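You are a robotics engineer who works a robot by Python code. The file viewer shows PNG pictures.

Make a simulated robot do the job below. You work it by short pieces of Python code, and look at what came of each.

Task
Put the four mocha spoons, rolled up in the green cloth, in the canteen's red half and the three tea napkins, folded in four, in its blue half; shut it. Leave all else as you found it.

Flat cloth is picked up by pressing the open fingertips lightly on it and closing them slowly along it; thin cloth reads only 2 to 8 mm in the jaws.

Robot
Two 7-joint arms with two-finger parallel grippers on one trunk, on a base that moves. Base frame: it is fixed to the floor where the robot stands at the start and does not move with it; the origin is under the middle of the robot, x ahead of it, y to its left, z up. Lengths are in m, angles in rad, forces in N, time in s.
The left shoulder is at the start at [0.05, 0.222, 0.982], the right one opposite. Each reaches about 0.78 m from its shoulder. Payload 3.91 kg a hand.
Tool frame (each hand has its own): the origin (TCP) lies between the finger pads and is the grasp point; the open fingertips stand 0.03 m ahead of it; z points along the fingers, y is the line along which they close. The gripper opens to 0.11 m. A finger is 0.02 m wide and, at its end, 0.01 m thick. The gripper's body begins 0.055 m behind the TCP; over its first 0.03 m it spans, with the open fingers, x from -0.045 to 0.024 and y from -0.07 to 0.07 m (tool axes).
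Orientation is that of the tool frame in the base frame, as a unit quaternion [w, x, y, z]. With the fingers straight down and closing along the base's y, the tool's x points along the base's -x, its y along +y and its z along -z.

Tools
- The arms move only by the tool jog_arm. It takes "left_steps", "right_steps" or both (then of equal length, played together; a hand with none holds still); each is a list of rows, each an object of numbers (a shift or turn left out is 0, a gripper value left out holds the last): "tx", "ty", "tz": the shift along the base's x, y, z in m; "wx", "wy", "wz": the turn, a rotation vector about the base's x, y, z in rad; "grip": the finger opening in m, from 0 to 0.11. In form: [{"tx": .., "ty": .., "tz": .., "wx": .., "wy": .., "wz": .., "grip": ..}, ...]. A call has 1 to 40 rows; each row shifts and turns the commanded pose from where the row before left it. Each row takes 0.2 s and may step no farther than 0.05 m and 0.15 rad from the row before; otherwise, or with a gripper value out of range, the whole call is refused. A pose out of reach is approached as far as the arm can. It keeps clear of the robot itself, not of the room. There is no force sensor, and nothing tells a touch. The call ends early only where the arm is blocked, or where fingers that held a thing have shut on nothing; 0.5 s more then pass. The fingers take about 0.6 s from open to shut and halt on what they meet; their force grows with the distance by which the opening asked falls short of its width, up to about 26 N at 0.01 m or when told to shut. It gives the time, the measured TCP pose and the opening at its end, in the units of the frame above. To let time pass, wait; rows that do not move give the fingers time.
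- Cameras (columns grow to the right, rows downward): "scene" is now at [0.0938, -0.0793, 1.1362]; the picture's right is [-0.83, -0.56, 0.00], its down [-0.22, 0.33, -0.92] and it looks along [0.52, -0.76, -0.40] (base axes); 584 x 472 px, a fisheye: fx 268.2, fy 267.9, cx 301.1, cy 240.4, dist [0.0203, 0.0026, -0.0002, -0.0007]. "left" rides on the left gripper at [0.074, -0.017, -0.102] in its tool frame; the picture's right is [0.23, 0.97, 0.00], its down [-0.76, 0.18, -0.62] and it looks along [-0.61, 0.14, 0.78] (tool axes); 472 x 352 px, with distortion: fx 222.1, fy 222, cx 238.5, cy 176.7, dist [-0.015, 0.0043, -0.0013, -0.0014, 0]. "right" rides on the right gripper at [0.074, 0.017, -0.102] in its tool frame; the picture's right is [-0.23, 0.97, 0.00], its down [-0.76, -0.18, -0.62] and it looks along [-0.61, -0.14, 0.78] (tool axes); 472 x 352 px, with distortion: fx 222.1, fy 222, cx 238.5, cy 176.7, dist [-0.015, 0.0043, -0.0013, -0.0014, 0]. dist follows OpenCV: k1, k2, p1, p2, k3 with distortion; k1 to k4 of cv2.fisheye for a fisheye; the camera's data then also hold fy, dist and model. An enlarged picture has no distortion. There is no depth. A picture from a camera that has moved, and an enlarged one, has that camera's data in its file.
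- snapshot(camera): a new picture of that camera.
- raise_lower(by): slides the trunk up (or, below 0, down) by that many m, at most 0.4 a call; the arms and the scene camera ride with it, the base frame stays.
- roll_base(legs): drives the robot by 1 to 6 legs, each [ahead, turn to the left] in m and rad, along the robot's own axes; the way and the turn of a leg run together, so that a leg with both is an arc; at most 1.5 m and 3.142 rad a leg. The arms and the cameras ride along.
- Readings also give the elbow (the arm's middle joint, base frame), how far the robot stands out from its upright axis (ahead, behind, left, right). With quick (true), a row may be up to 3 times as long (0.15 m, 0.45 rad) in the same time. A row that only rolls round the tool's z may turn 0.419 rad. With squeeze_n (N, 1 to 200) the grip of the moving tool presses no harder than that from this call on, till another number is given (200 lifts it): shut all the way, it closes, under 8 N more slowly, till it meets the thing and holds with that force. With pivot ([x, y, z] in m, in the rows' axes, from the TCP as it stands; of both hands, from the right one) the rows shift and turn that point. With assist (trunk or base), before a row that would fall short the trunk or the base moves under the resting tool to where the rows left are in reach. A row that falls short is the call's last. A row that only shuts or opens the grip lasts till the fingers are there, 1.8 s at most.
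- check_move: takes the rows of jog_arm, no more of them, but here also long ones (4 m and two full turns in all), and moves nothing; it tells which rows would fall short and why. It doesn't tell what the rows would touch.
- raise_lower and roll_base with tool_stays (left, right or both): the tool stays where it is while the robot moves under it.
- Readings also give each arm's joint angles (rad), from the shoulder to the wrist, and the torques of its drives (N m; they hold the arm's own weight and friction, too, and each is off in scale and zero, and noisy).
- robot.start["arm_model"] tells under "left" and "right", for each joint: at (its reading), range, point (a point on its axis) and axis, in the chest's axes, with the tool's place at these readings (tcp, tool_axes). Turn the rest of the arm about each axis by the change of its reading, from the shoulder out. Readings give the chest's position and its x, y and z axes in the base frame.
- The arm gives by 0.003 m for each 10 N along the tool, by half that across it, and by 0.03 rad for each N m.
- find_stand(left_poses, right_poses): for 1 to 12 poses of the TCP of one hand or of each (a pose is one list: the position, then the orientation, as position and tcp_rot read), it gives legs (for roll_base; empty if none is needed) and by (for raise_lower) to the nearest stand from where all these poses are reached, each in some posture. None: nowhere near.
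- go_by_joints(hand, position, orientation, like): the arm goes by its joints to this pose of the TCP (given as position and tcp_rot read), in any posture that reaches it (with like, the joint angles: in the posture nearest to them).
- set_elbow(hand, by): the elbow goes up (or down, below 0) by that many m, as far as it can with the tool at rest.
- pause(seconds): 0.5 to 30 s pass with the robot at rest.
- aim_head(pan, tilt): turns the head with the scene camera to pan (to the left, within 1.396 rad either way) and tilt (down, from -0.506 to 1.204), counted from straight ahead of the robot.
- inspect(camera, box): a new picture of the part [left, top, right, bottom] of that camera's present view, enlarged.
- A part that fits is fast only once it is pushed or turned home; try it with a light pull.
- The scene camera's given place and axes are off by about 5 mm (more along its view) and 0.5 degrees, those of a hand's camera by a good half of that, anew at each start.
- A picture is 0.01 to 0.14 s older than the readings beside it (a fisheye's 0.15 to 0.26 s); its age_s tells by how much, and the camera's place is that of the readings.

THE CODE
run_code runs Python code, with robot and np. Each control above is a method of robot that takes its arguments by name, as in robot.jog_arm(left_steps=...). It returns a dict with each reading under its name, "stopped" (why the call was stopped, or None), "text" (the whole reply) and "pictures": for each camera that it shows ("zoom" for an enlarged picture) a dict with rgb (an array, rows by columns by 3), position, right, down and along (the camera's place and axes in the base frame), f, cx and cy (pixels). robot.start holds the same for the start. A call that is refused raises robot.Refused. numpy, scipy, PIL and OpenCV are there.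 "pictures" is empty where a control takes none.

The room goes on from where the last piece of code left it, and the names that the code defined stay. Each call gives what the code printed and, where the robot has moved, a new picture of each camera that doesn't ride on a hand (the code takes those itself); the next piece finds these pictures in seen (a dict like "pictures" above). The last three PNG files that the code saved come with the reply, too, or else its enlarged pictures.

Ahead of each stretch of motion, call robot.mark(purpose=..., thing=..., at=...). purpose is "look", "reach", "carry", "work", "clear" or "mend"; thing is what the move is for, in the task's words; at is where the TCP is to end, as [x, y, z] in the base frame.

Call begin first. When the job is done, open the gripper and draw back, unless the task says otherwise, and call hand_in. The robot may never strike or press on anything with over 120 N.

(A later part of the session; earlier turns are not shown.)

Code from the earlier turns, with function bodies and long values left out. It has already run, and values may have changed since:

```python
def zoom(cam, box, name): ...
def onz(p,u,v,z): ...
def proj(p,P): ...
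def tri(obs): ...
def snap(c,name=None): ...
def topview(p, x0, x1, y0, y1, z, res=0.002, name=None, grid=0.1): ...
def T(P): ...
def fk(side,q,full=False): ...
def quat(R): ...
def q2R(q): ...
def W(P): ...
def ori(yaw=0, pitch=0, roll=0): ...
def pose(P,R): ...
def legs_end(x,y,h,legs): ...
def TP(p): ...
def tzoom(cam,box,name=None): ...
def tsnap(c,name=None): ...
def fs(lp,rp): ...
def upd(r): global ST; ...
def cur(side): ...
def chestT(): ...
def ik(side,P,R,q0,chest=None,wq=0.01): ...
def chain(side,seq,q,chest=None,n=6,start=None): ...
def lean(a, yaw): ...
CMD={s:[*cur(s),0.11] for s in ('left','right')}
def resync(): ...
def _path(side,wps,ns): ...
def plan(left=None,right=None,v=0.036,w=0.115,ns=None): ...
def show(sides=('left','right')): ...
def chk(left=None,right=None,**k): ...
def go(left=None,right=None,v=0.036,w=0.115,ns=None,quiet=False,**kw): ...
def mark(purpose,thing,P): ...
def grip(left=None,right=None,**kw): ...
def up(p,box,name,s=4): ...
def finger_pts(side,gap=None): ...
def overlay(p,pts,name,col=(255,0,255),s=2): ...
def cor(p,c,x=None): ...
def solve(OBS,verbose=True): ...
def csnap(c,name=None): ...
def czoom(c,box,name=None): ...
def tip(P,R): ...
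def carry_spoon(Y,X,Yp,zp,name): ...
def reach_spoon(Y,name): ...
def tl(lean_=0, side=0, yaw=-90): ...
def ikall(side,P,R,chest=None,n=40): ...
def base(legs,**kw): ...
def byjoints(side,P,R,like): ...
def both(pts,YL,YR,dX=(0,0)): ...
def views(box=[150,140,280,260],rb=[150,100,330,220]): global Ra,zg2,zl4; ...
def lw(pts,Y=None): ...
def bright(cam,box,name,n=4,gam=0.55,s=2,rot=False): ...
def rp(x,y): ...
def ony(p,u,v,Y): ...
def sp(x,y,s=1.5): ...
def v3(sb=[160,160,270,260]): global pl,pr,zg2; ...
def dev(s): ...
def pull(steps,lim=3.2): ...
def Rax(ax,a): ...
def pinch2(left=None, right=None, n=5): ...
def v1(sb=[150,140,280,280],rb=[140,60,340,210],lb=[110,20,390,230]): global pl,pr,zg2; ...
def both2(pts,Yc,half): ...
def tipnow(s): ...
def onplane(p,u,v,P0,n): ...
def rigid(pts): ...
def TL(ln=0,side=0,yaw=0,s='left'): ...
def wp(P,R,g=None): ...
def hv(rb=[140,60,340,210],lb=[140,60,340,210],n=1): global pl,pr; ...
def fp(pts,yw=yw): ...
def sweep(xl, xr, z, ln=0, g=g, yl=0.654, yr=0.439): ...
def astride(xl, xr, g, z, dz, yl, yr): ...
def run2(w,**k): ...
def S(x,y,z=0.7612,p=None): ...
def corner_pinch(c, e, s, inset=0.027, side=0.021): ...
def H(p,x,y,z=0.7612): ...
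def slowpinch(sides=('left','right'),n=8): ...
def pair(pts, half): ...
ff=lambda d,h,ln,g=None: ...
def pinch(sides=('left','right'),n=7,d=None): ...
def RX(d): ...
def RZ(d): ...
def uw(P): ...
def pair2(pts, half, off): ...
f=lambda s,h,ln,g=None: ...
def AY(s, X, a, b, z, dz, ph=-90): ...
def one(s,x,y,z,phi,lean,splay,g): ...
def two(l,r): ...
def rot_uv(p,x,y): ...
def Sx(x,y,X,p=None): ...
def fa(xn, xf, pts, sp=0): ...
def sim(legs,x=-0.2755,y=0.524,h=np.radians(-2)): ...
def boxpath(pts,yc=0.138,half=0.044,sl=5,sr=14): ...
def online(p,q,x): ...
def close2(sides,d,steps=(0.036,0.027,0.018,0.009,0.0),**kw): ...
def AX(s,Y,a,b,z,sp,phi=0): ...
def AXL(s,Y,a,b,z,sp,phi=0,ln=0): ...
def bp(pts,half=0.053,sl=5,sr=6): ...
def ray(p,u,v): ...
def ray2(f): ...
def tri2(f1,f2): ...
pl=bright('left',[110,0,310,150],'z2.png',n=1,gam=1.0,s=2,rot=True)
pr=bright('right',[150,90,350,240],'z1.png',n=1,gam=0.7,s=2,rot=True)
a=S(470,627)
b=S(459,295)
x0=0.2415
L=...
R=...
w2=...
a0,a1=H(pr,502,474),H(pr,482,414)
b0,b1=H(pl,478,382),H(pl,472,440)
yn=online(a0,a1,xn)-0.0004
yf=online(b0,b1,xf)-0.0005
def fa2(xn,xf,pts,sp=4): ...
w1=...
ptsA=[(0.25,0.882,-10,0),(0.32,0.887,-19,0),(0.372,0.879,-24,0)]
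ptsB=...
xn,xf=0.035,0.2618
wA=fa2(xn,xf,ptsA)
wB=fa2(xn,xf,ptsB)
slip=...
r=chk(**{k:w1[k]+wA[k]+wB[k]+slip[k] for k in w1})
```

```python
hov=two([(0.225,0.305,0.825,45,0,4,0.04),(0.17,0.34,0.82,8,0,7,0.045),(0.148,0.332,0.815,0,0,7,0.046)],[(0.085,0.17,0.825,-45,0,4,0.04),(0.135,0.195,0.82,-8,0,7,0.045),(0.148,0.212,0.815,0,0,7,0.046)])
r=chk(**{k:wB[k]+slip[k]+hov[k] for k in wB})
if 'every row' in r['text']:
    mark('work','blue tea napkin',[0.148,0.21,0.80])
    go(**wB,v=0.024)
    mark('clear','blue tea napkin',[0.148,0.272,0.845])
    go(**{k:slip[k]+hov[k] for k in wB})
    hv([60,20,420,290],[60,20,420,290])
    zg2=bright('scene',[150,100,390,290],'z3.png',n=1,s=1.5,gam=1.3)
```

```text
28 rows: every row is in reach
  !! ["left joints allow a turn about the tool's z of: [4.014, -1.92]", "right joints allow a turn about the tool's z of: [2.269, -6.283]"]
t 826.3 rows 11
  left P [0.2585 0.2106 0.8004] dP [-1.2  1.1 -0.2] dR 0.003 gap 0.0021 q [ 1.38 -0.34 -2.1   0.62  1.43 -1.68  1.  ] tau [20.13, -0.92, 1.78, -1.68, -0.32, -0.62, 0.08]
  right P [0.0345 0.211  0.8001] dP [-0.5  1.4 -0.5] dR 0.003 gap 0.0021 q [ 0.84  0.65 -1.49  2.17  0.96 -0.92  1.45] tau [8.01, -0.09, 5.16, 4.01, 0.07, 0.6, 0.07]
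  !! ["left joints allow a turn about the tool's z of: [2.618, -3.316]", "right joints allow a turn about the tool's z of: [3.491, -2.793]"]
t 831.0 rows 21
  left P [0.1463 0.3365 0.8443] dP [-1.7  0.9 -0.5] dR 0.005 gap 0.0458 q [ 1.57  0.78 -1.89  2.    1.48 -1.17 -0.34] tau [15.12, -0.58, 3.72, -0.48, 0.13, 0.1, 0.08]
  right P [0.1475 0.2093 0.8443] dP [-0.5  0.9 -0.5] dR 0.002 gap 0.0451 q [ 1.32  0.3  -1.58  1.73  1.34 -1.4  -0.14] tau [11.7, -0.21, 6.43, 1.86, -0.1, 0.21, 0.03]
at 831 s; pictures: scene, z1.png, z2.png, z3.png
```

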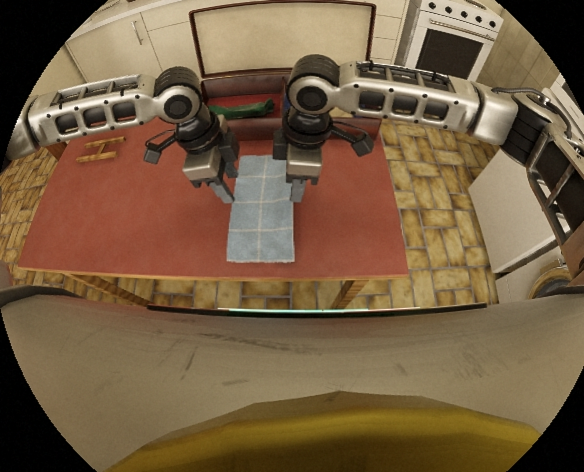

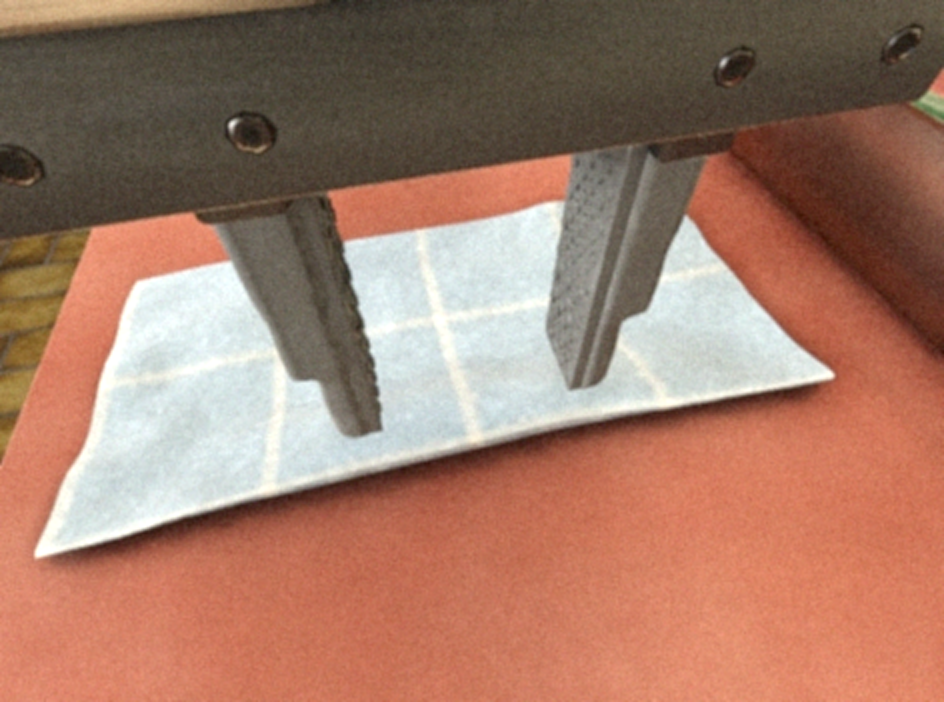

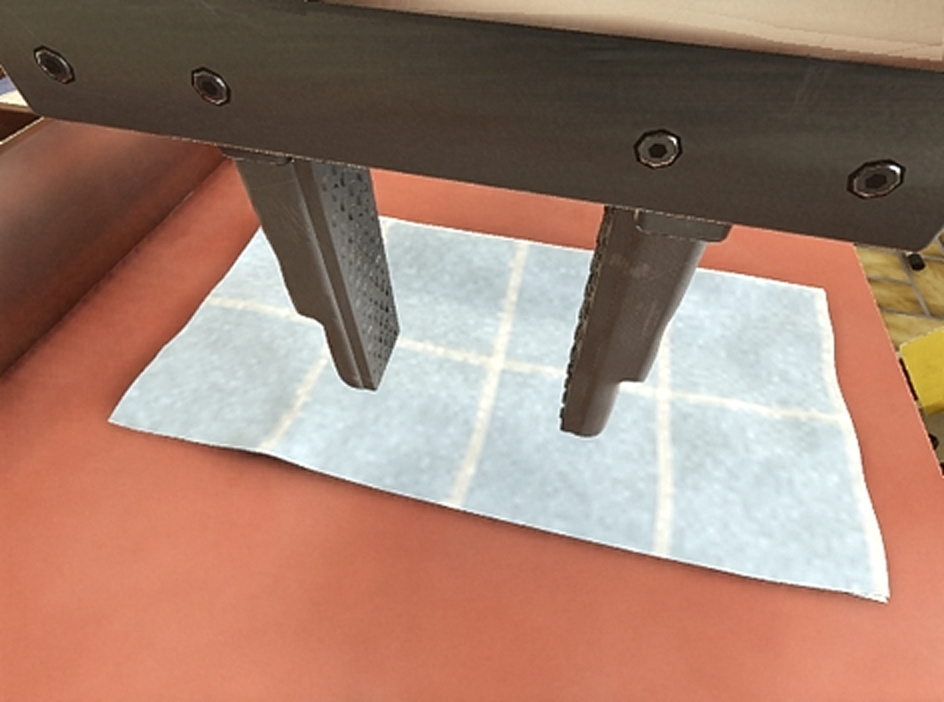

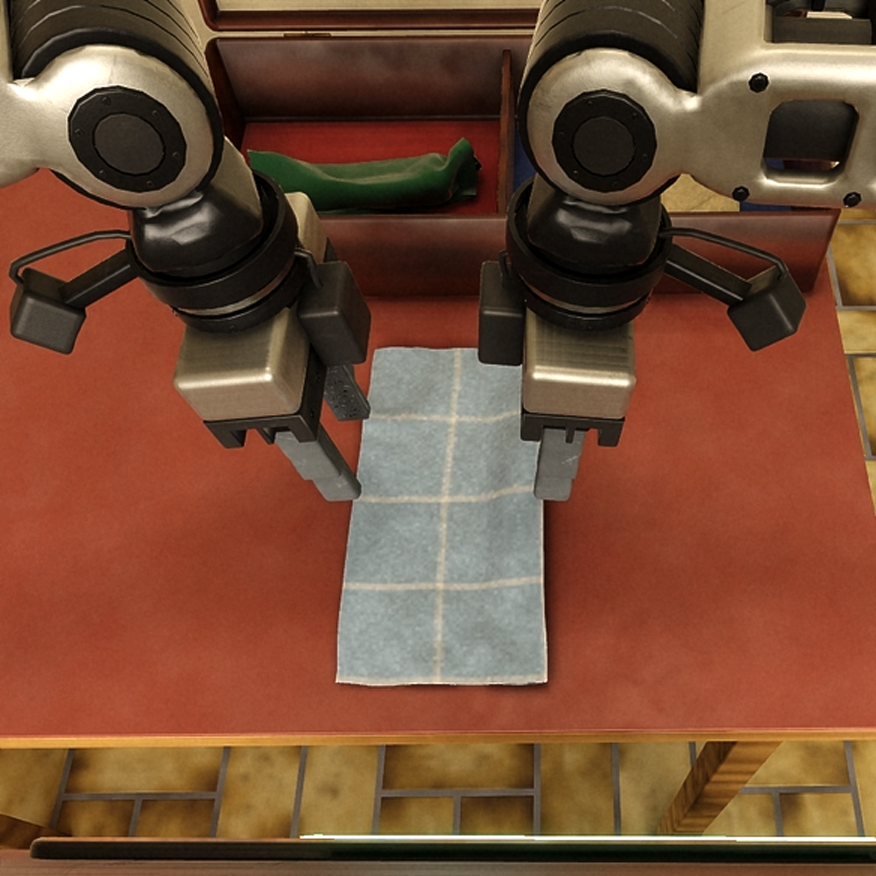

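```python
print(CMD)
hv([80,20,400,300],[80,20,400,300])
zg2=bright('scene',[230,140,450,340],'z3.png',n=1,s=1.5,gam=1.2)
```

```text
{'left': [array([0.148 , 0.3357, 0.8448]), array([[-0.    ,  1.    , -0.    ],
       [ 0.9925, -0.    , -0.1219],
       [-0.1219, -0.    , -0.9925]]), 0.046], 'right': [array([0.148 , 0.2083, 0.8448]), array([[-0.    , -1.    , -0.    ],
       [-0.9925, -0.    ,  0.1219],
       [-0.1219,  0.    , -0.9925]]), 0.046]}
at 831 s; pictures: z1.png, z2.png, z3.png
```

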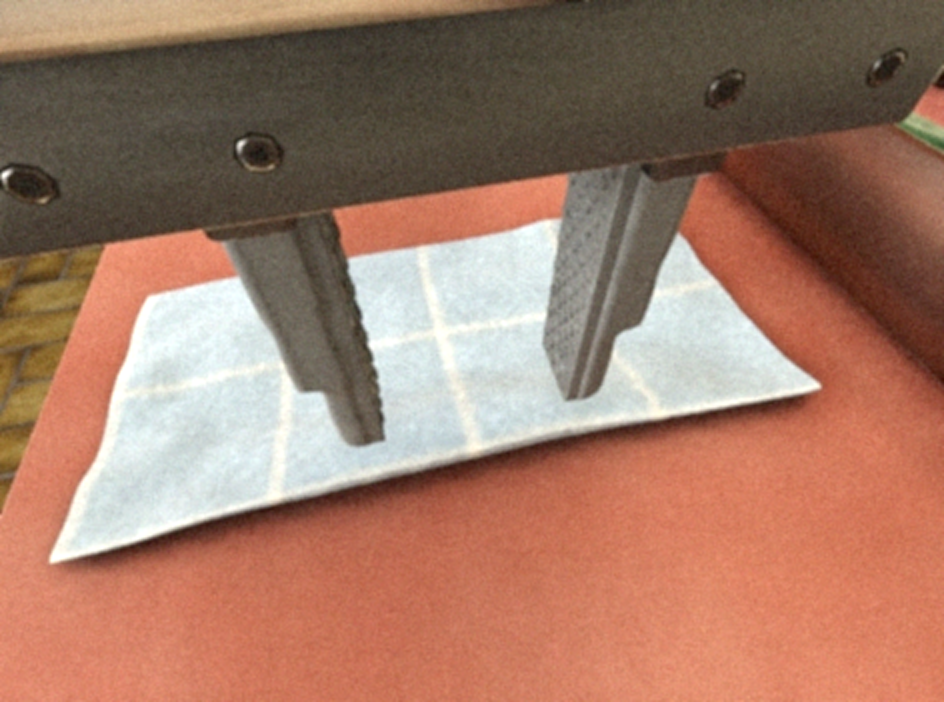

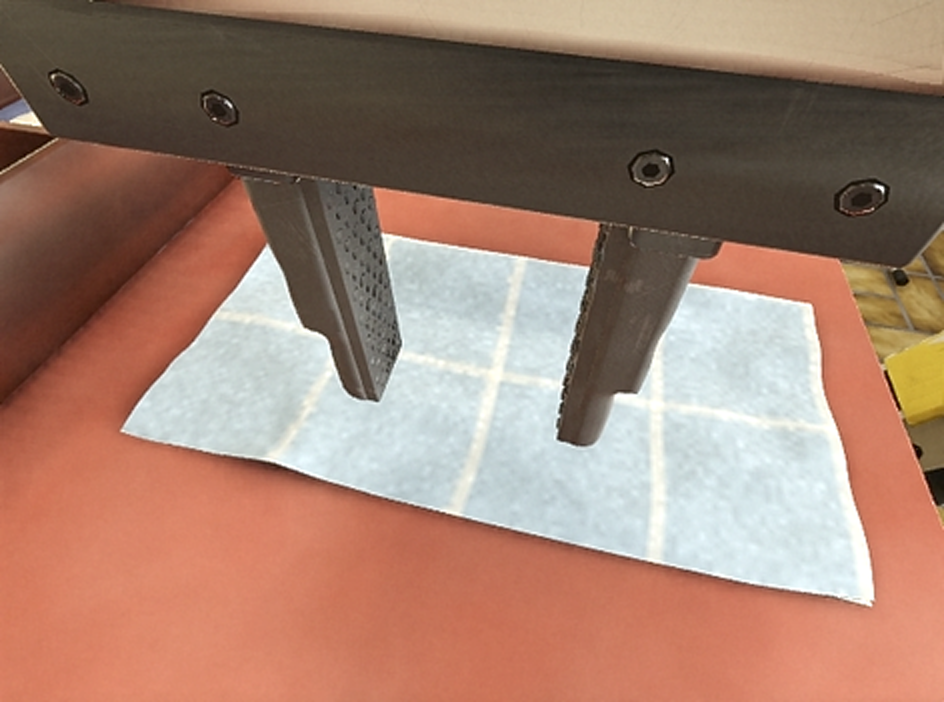

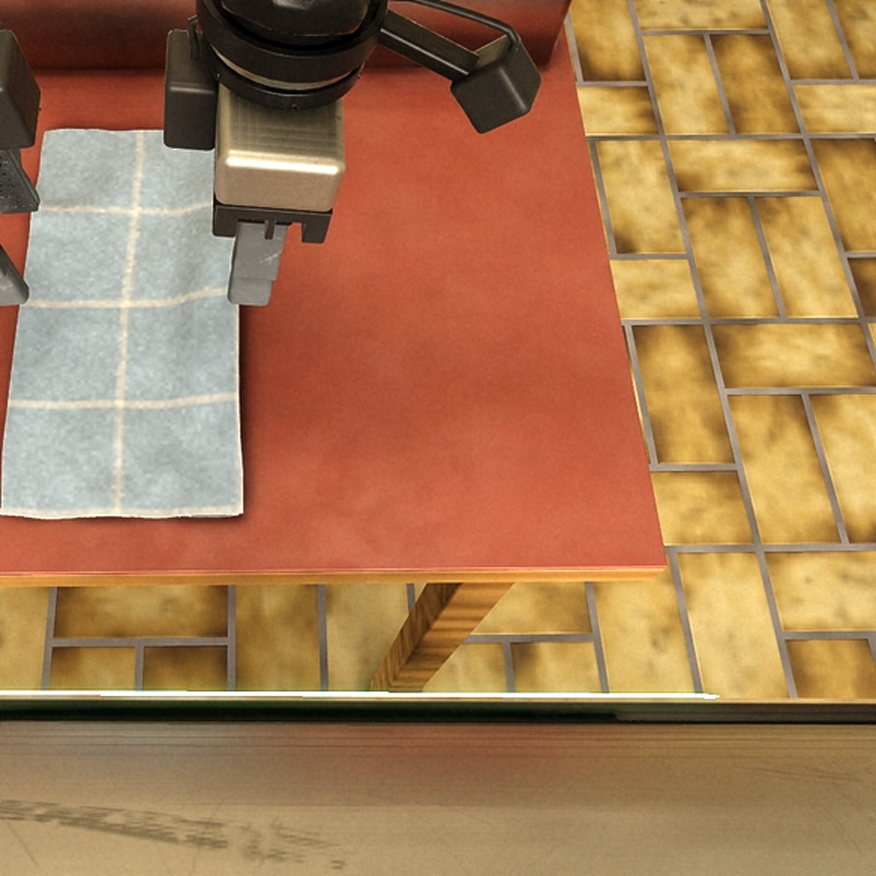

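```python
np.set_printoptions(precision=4,suppress=True)
for nm,l,r in [('hem',(455,511),(421,248)),('mid',(497,374),(439,330)),('spine',(520,258),(472,452)),('nearhem',(873,600),(147,296)),('nearspine',(811,303),(51,560)),('farhem',(122,431),(671,212)),('farspine',(0,0),(820,387))]:
    try:
        print(nm, H(pl,*l,0.763), H(pr,*r,0.763), tri2(lambda z:H(pl,*l,z),lambda z:H(pr,*r,z)))
    except Exception as e: print(nm,e)
print(tipnow('left'),tipnow('right'))
print(AXL('left',0.33,0.125,0.171,0.7603,5,0,-1))
print(one('left',0.148,0.33,0.7603,0,-1,5,0.046))
import dis
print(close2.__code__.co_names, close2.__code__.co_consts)
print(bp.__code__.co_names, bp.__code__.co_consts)
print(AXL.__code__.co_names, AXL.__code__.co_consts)
```

```text
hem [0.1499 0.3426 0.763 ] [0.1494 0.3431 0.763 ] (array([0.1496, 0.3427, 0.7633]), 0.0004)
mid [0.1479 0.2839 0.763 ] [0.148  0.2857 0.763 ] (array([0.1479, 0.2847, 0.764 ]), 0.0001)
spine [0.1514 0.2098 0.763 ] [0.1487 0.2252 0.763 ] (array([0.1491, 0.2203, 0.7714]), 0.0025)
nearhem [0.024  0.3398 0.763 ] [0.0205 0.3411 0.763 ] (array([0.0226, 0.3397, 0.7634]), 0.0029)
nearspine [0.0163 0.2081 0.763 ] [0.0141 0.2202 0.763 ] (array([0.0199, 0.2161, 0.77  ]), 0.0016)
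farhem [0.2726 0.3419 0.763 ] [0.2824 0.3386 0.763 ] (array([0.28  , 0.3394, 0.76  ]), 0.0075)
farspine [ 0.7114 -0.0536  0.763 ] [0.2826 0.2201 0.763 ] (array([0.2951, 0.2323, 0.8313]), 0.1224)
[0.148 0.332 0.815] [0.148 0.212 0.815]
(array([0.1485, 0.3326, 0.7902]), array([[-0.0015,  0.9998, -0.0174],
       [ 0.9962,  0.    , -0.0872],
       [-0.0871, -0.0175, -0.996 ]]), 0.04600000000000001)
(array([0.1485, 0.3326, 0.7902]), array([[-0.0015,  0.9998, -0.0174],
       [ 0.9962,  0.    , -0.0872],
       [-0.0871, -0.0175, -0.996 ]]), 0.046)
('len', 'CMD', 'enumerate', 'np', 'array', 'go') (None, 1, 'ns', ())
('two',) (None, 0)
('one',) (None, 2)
at 831 s; pictures: none, as the robot has not moved
```

```python
mark('reach','blue tea napkin',(0.149,0.28,0.79))
L=[one('left',0.1493,0.3320,0.778,0,-1,5,0.046),one('left',0.1493,0.3318,0.765,0,-1,5,0.046),one('left',0.1493,0.3318,0.7603,0,-1,5,0.046)]
R=[one('right',0.1488,0.2250,0.778,0,0,6,0.046),one('right',0.1488,0.2260,0.765,0,0,6,0.046),one('right',0.1488,0.2260,0.7604,0,0,6,0.046)]
r=chk(left=L,right=R); print(r['text'][:200])
r=go(left=L,right=R,ns=[2,1,2])
print(tipnow('left'),tipnow('right'))
hv([140,80,340,230],[140,80,340,230])
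zg2=bright('scene',[170,140,350,300],'z3.png',n=1,s=1.5,gam=1.2)
```

```text
4 rows: every row is in reach
every row is in reach
  !! ["left joints allow a turn about the tool's z of: [2.618, -3.316]", "right joints allow a turn about the tool's z of: [3.84, -2.793]"]
t 832.2 rows 5
  left P [0.1486 0.3342 0.7923] dP [-1.3 -0.2  2.1] dR 0.005 gap 0.0458 q [ 1.47  0.71 -1.94  1.89  1.4  -1.11 -0.34] tau [12.03, -0.64, 2.63, -0.14, -0.08, 0.37, 0.03]
  right P [0.1487 0.2233 0.792 ] dP [-0.1  0.4  1.8] dR 0.003 gap 0.0448 q [ 1.25  0.22 -1.66  1.61  1.26 -1.32 -0.16] tau [9.6, -1.23, 4.93, 1.32, 0.01, 0.27, -0.05]
[0.1493 0.3318 0.7603] [0.1488 0.226  0.7604]
at 832 s; pictures: scene, z1.png, z2.png, z3.png
```

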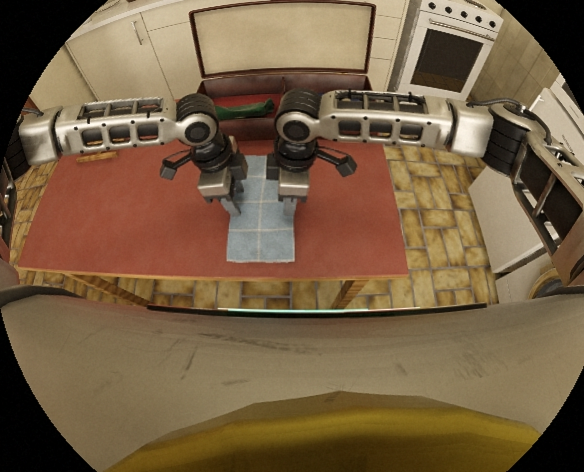

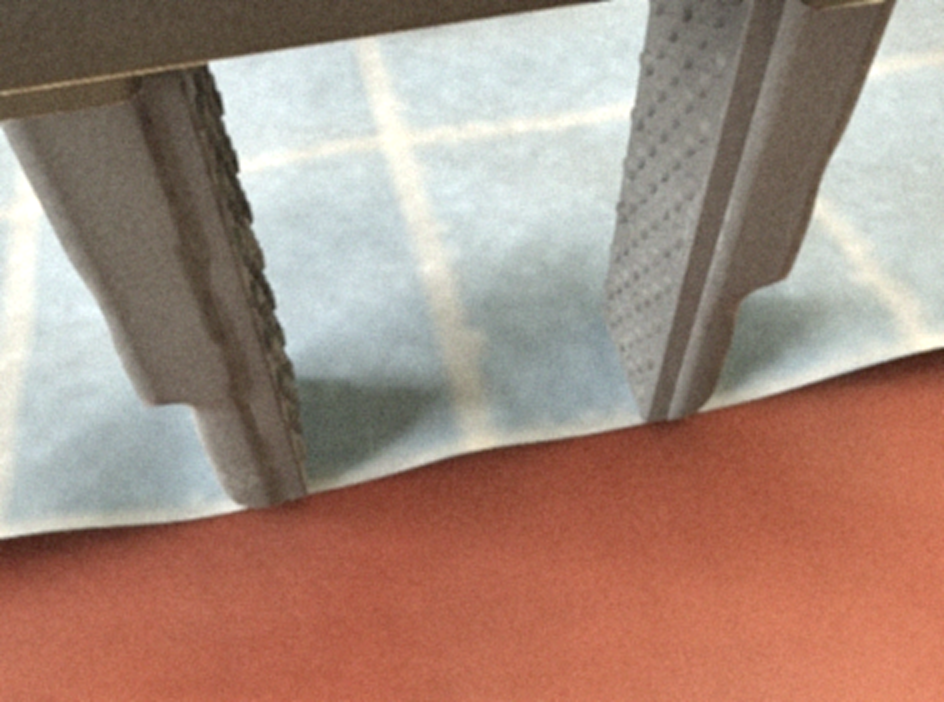

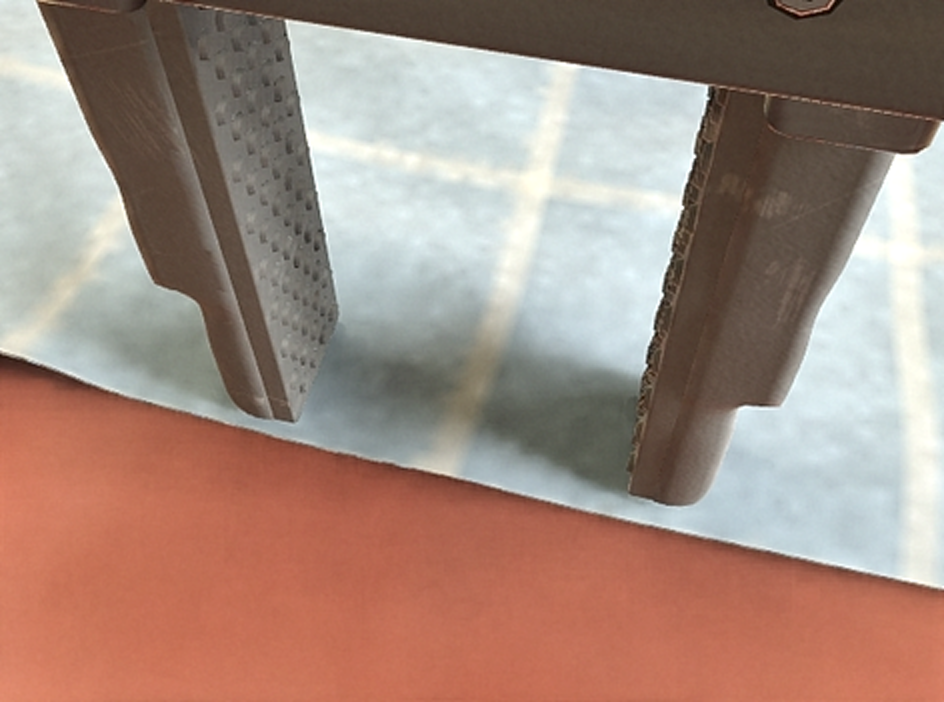

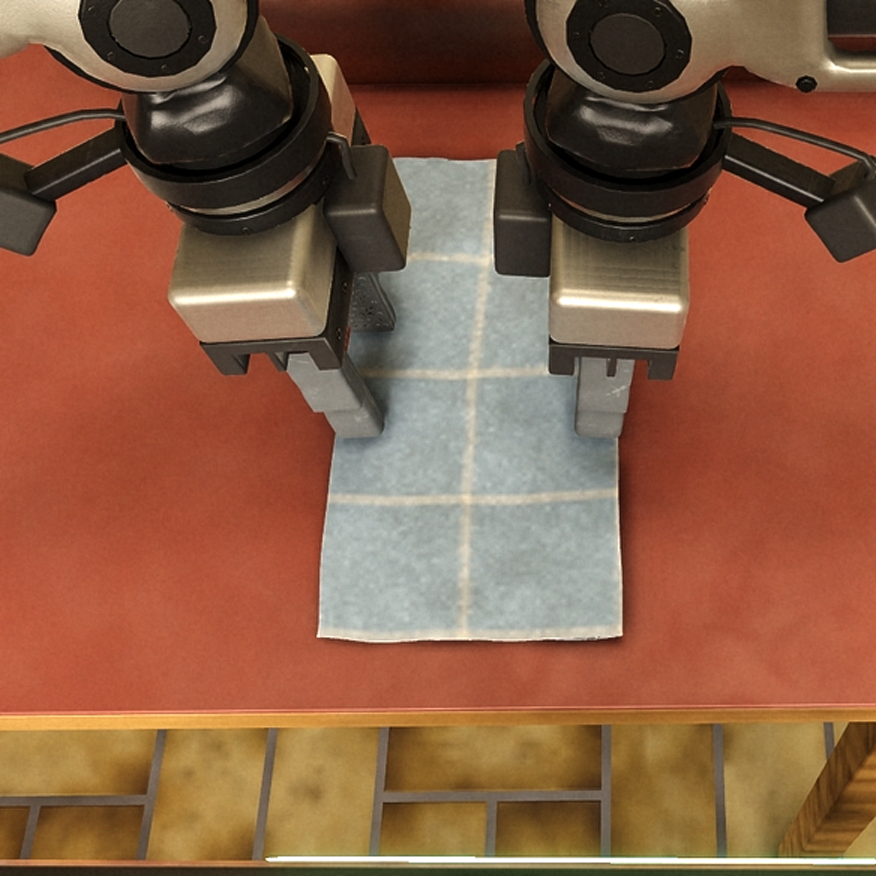

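```python
mark('work','blue tea napkin',(0.142,0.28,0.79))
L=[AXL('left',0.3318,0.1263,0.1723-d,0.7603,5,0,-1) for d in (0.004,0.008,0.012,0.016)]
R=[AXL('right',0.2260,0.1258,0.1718-d,0.7604,6,0,0) for d in (0.004,0.008,0.012,0.016)]
r=go(left=L,right=R,ns=[1,1,1,1])
hv([140,80,340,230],[140,80,340,230])
zg2=bright('scene',[170,140,350,300],'z3.png',n=1,s=1.5,gam=1.2)
```

```text
!! ["left joints allow a turn about the tool's z of: [2.618, -3.316]", "right joints allow a turn about the tool's z of: [3.665, -2.793]"]
t 833.7 rows 4
  left P [0.1415 0.3343 0.7922] dP [-0.4 -0.1  2. ] dR 0.011 gap 0.0301 q [ 1.47  0.72 -1.94  1.93  1.37 -1.11 -0.31] tau [13.1, 0.14, 2.65, 0.16, 0.27, -0.14, 0.08]
  right P [0.141  0.2243 0.792 ] dP [0.2 1.4 1.8] dR 0.004 gap 0.0297 q [ 1.25  0.23 -1.67  1.64  1.25 -1.32 -0.13] tau [9.77, -1.31, 4.86, 1.64, -0.1, 0.26, -0.02]
at 834 s; pictures: scene, z1.png, z2.png, z3.png
```

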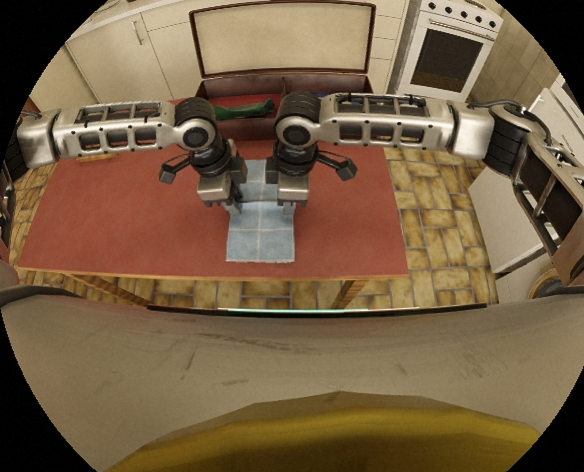

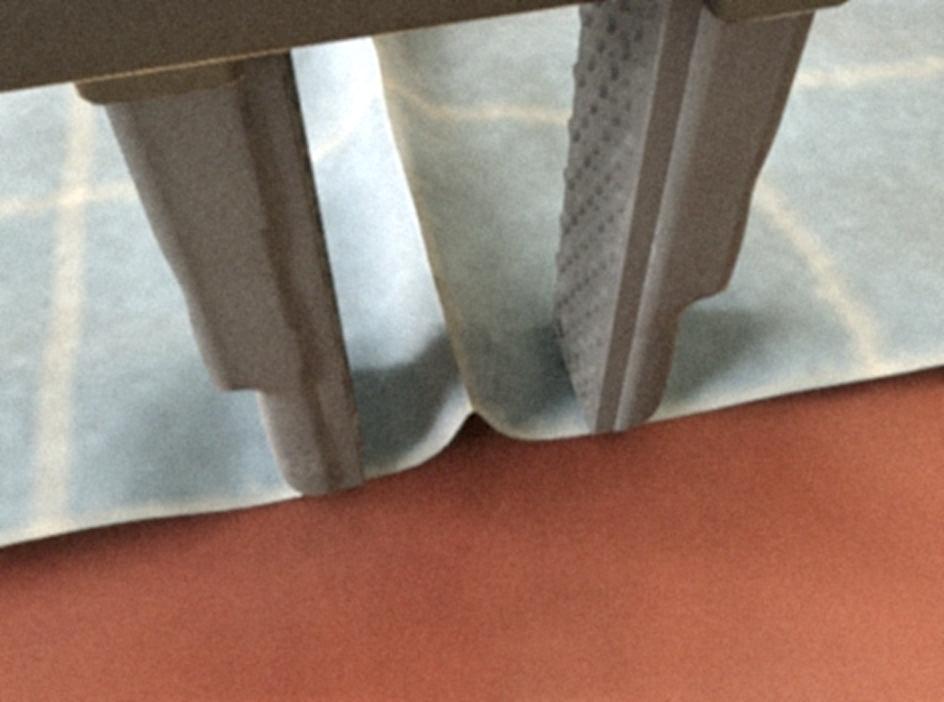

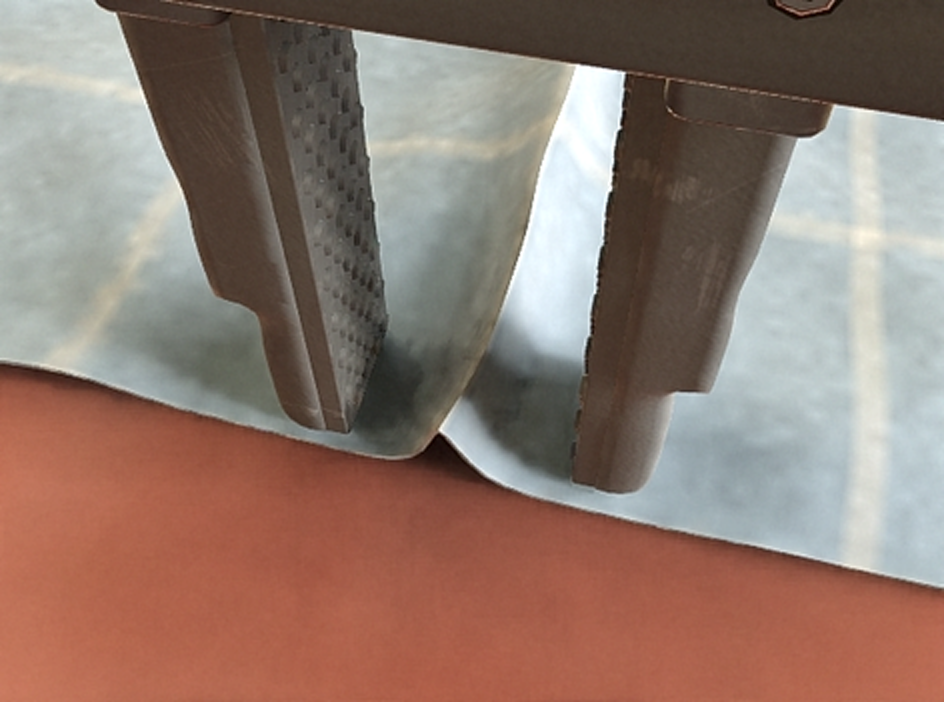

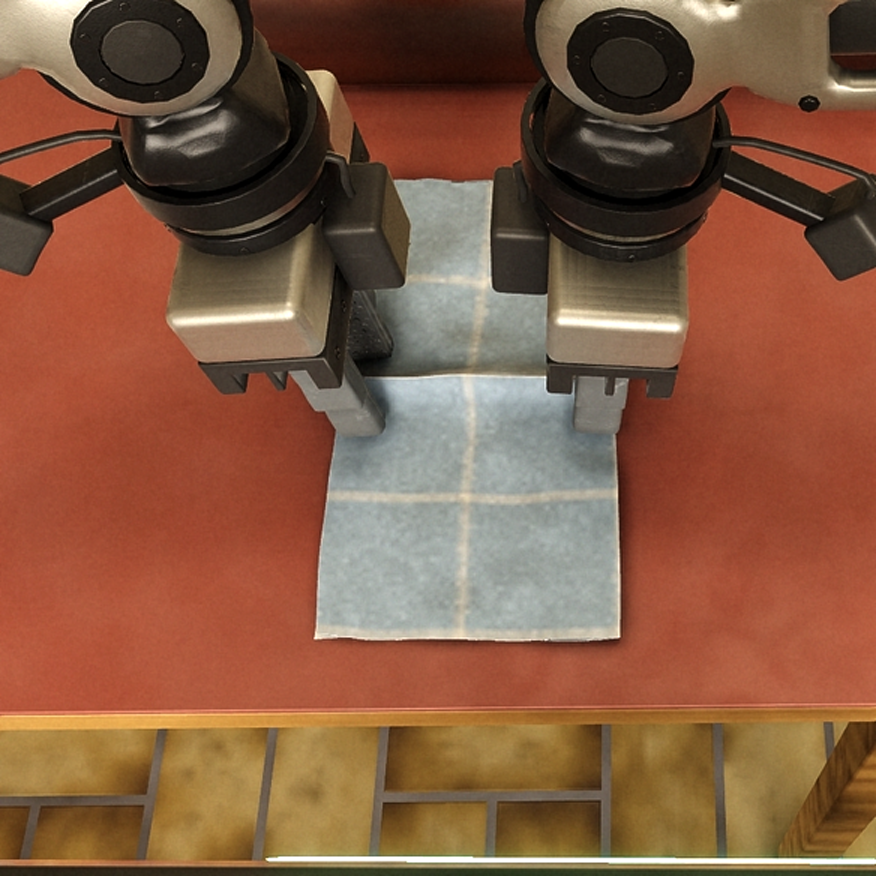

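```python
for z in (0.768,0.772,0.776):
    print(z,'L peak',H(pl,440,432,z),H(pl,490,340,z),'R peak',H(pr,475,412,z),H(pr,447,320,z),'S',S(400,377,z),S(530,376,z))
print('L feet',H(pl,400,458,0.7625),H(pl,500,484,0.7625),'pads',H(pl,348,432,0.762),H(pl,575,484,0.762))
print('R feet',H(pr,420,466,0.7625),H(pr,520,438,0.7625),'pads',H(pr,362,484,0.762),H(pr,595,433,0.762))
hv([200,130,290,200],[190,130,280,200])
```

```text
0.768 L peak [0.1446 0.3409 0.768 ] [0.1416 0.324  0.768 ] R peak [0.1405 0.2219 0.768 ] [0.1402 0.2388 0.768 ] S [0.1419 0.3159 0.768 ] [0.1421 0.2573 0.768 ]
0.772 L peak [0.1439 0.3434 0.772 ] [0.141  0.3271 0.772 ] R peak [0.14   0.2191 0.772 ] [0.1396 0.2354 0.772 ] S [0.1393 0.3149 0.772 ] [0.1396 0.2568 0.772 ]
0.776 L peak [0.1433 0.346  0.776 ] [0.1404 0.3302 0.776 ] R peak [0.1394 0.2163 0.776 ] [0.1391 0.232  0.776 ] S [0.1368 0.3139 0.776 ] [0.137  0.2564 0.776 ]
L feet [0.1497 0.3428 0.7625] [0.1356 0.3434 0.7625] pads [0.158  0.3402 0.762 ] [0.1257 0.3406 0.762 ]
R feet [0.132  0.2189 0.7625] [0.1463 0.22   0.7625] pads [0.124  0.2183 0.762 ] [0.1568 0.2186 0.762 ]
at 834 s; pictures: z1.png, z2.png
```

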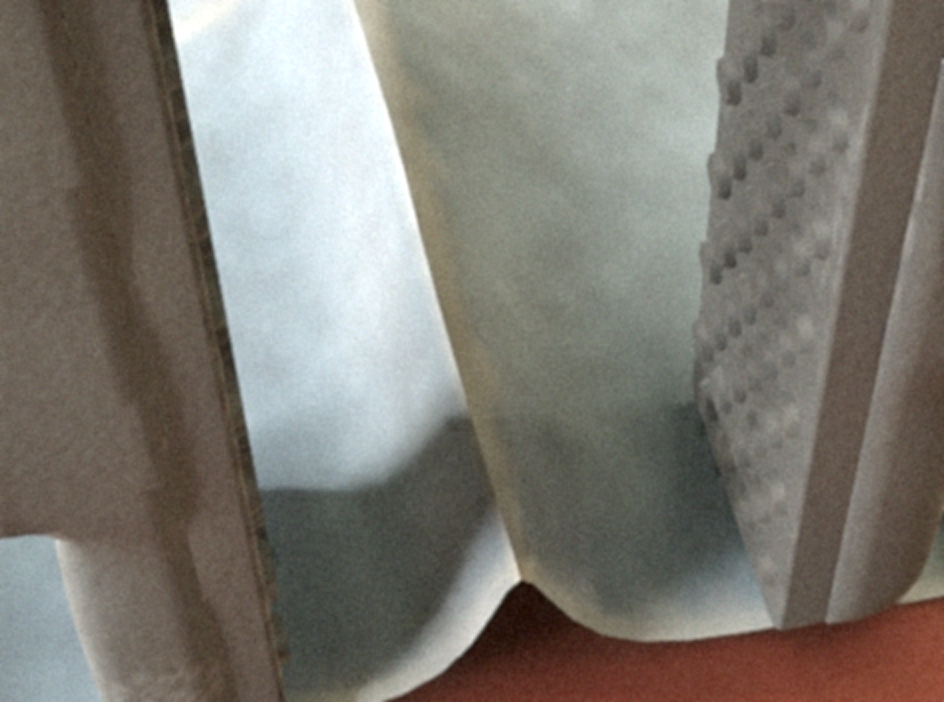

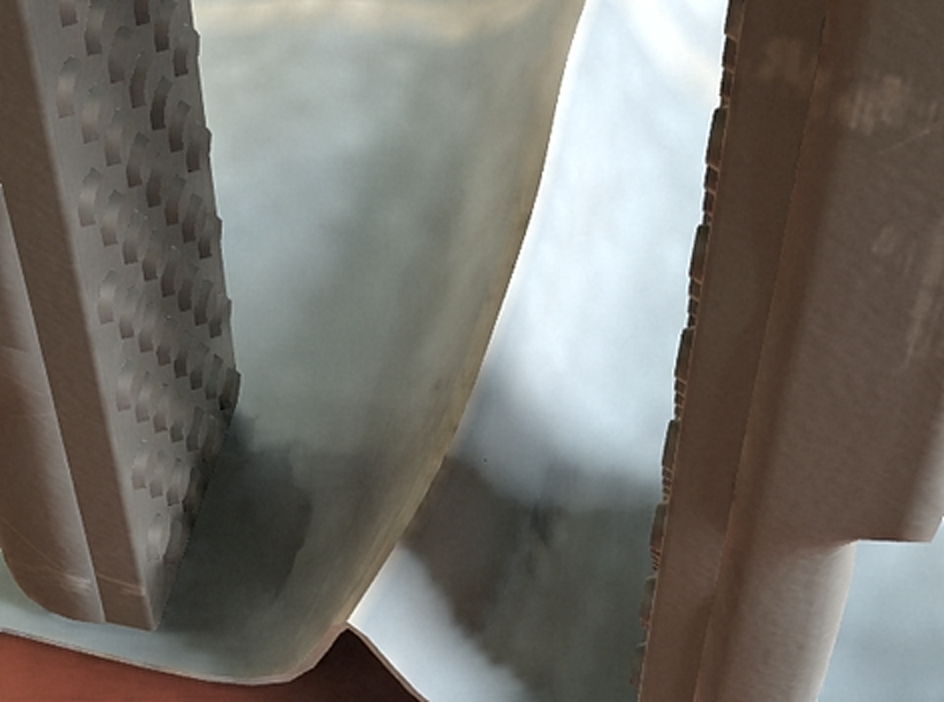

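```python
mark('reach','blue tea napkin',(0.141,0.28,0.79))
L=[AXL('left',0.3318,0.1263,0.1563,0.769,5,0,-1),AXL('left',0.3318,0.1353,0.1497,0.770,5,0,-1),AXL('left',0.3318,0.1353,0.1497,0.7645,5,0,-1),AXL('left',0.3318,0.1353,0.1497,0.7605,5,0,-1)]
R=[AXL('right',0.2260,0.1258,0.1558,0.769,6),AXL('right',0.2262,0.1328,0.1472,0.770,6),AXL('right',0.2262,0.1328,0.1472,0.7645,6),AXL('right',0.2262,0.1328,0.1472,0.7606,6)]
r=go(left=L,right=R,ns=[1,2,1,1])
hv([160,80,320,200],[160,80,320,200])
```

```text
!! ["left joints allow a turn about the tool's z of: [2.618, -3.316]", "right joints allow a turn about the tool's z of: [3.665, -2.793]"]
t 835.5 rows 5
  left P [0.1421 0.3349 0.7922] dP [-1.   0.5  1.8] dR 0.005 gap 0.0143 q [ 1.46  0.72 -1.93  1.92  1.38 -1.11 -0.32] tau [14.36, -0.43, 2.71, 0.41, -0.01, -0.1, 0.12]
  right P [0.1403 0.2237 0.792 ] dP [0.3 0.6 1.6] dR 0.004 gap 0.0147 q [ 1.25  0.23 -1.67  1.65  1.25 -1.32 -0.13] tau [9.8, -1.44, 4.86, 1.43, 0.02, 0.12, -0.05]
at 835 s; pictures: scene, z1.png, z2.png
```

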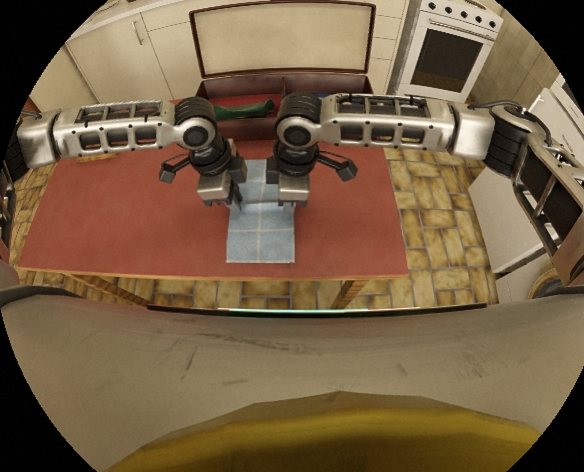

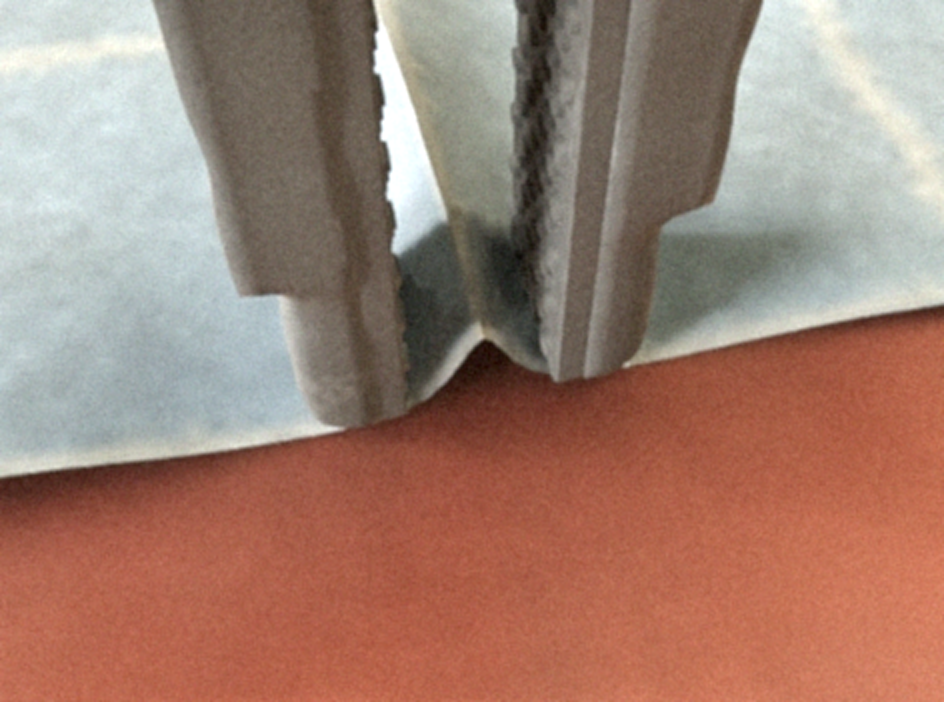

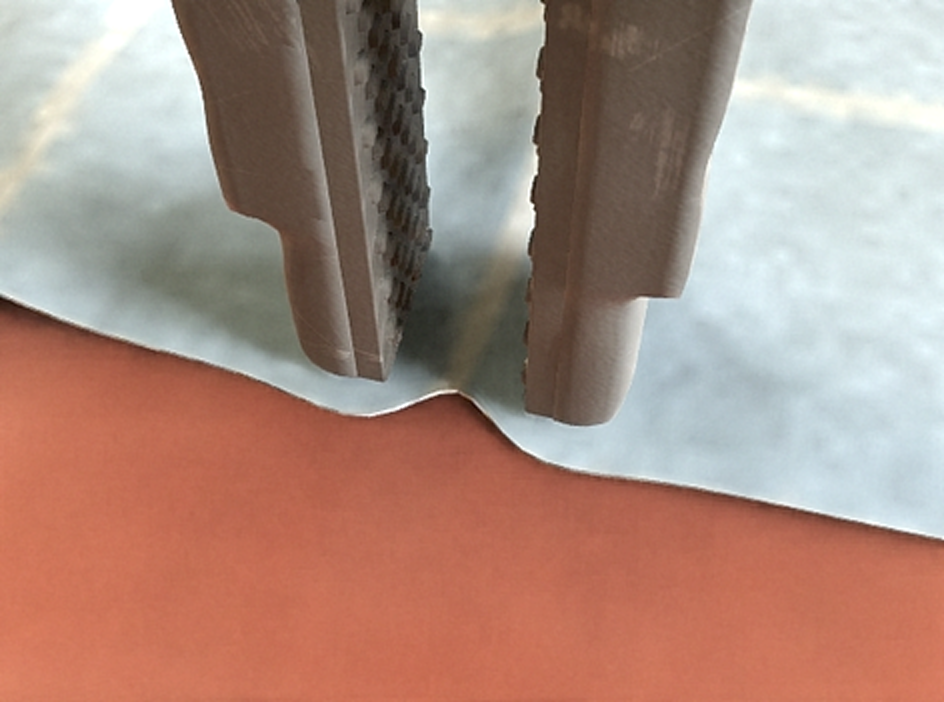

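```python
r=close2(['left','right'],{'left':np.zeros(3),'right':np.zeros(3)},steps=(0.008,0.0))
hv([160,80,320,200],[160,80,320,200])
zg2=bright('scene',[170,140,350,300],'z3.png',n=1,s=1.5,gam=1.2)
```

```text
!! ["left joints allow a turn about the tool's z of: [2.618, -3.316]", "right joints allow a turn about the tool's z of: [3.665, -2.793]"]
t 837.3 rows 2
  left P [0.1424 0.3344 0.7921] dP [-0.6  0.   1.7] dR 0.005 gap 0.0 q [ 1.46  0.72 -1.93  1.92  1.38 -1.12 -0.32] tau [14.27, 0.98, 2.56, 0.55, -0.08, 0.0, 0.03]
  right P [0.1401 0.224  0.792 ] dP [0.1 0.9 1.6] dR 0.006 gap 0.0028 q [ 1.25  0.23 -1.66  1.65  1.25 -1.32 -0.13] tau [9.98, -1.04, 4.99, 1.58, -0.12, 0.23, 0.0]
at 837 s; pictures: scene, z1.png, z2.png, z3.png
```

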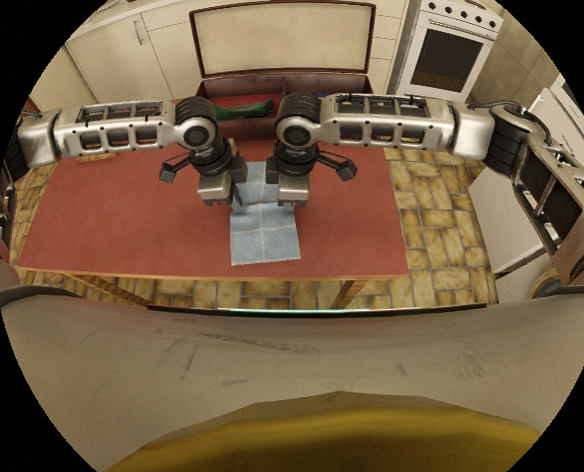

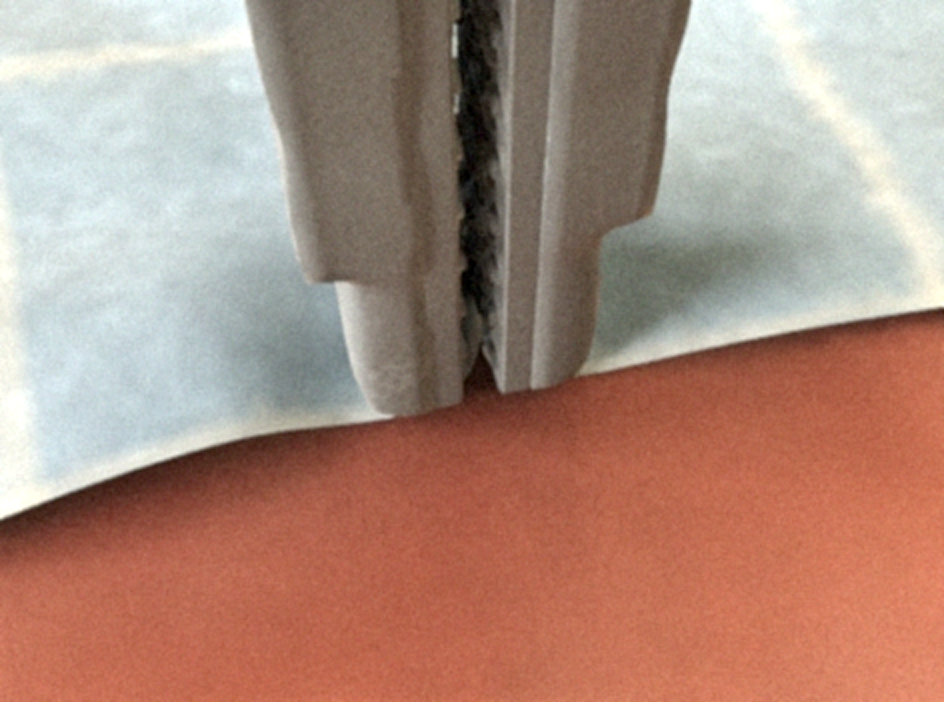

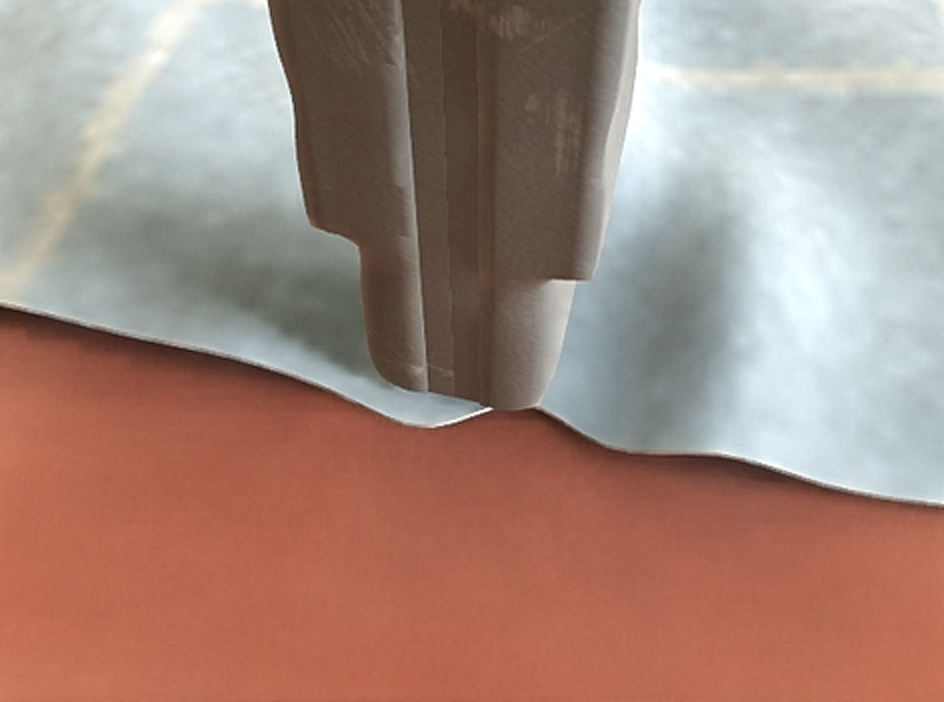

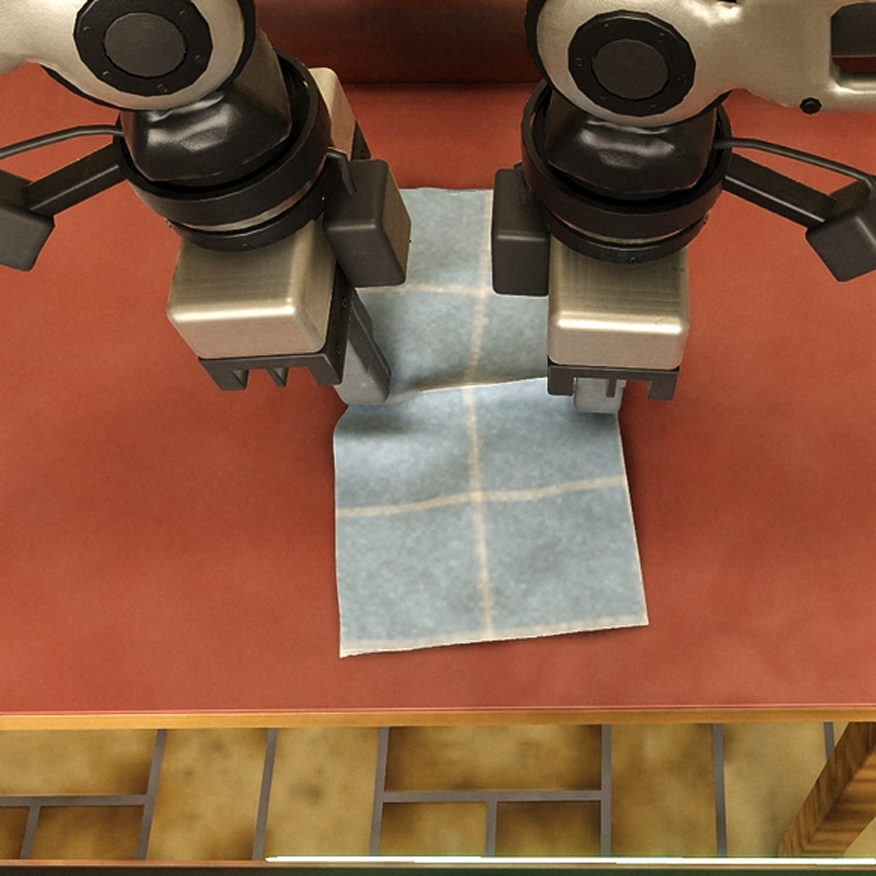

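```python
mark('mend','blue tea napkin',(0.139,0.334,0.80))
L=[one('left',0.1425,0.3318,0.770,0,-1,5,0.0),one('left',0.140,0.3318,0.778,0,0,5,0.044)]
r=go(left=L,ns=[1,2])
hv([160,80,320,200],[140,80,340,230])
zg2=bright('scene',[170,140,350,300],'z3.png',n=1,s=1.5,gam=1.2)
```

```text
!! ["left joints allow a turn about the tool's z of: [2.618, -3.316]"]
t 838.4 rows 3
  left P [0.1386 0.3346 0.8076] dP [-1.4  0.2 -0.3] dR 0.005 gap 0.0434 q [ 1.51  0.74 -1.94  1.97  1.39 -1.12 -0.29] tau [15.49, 0.17, 3.42, -0.08, 0.16, 0.04, 0.02]
at 838 s; pictures: scene, z1.png, z2.png, z3.png
```

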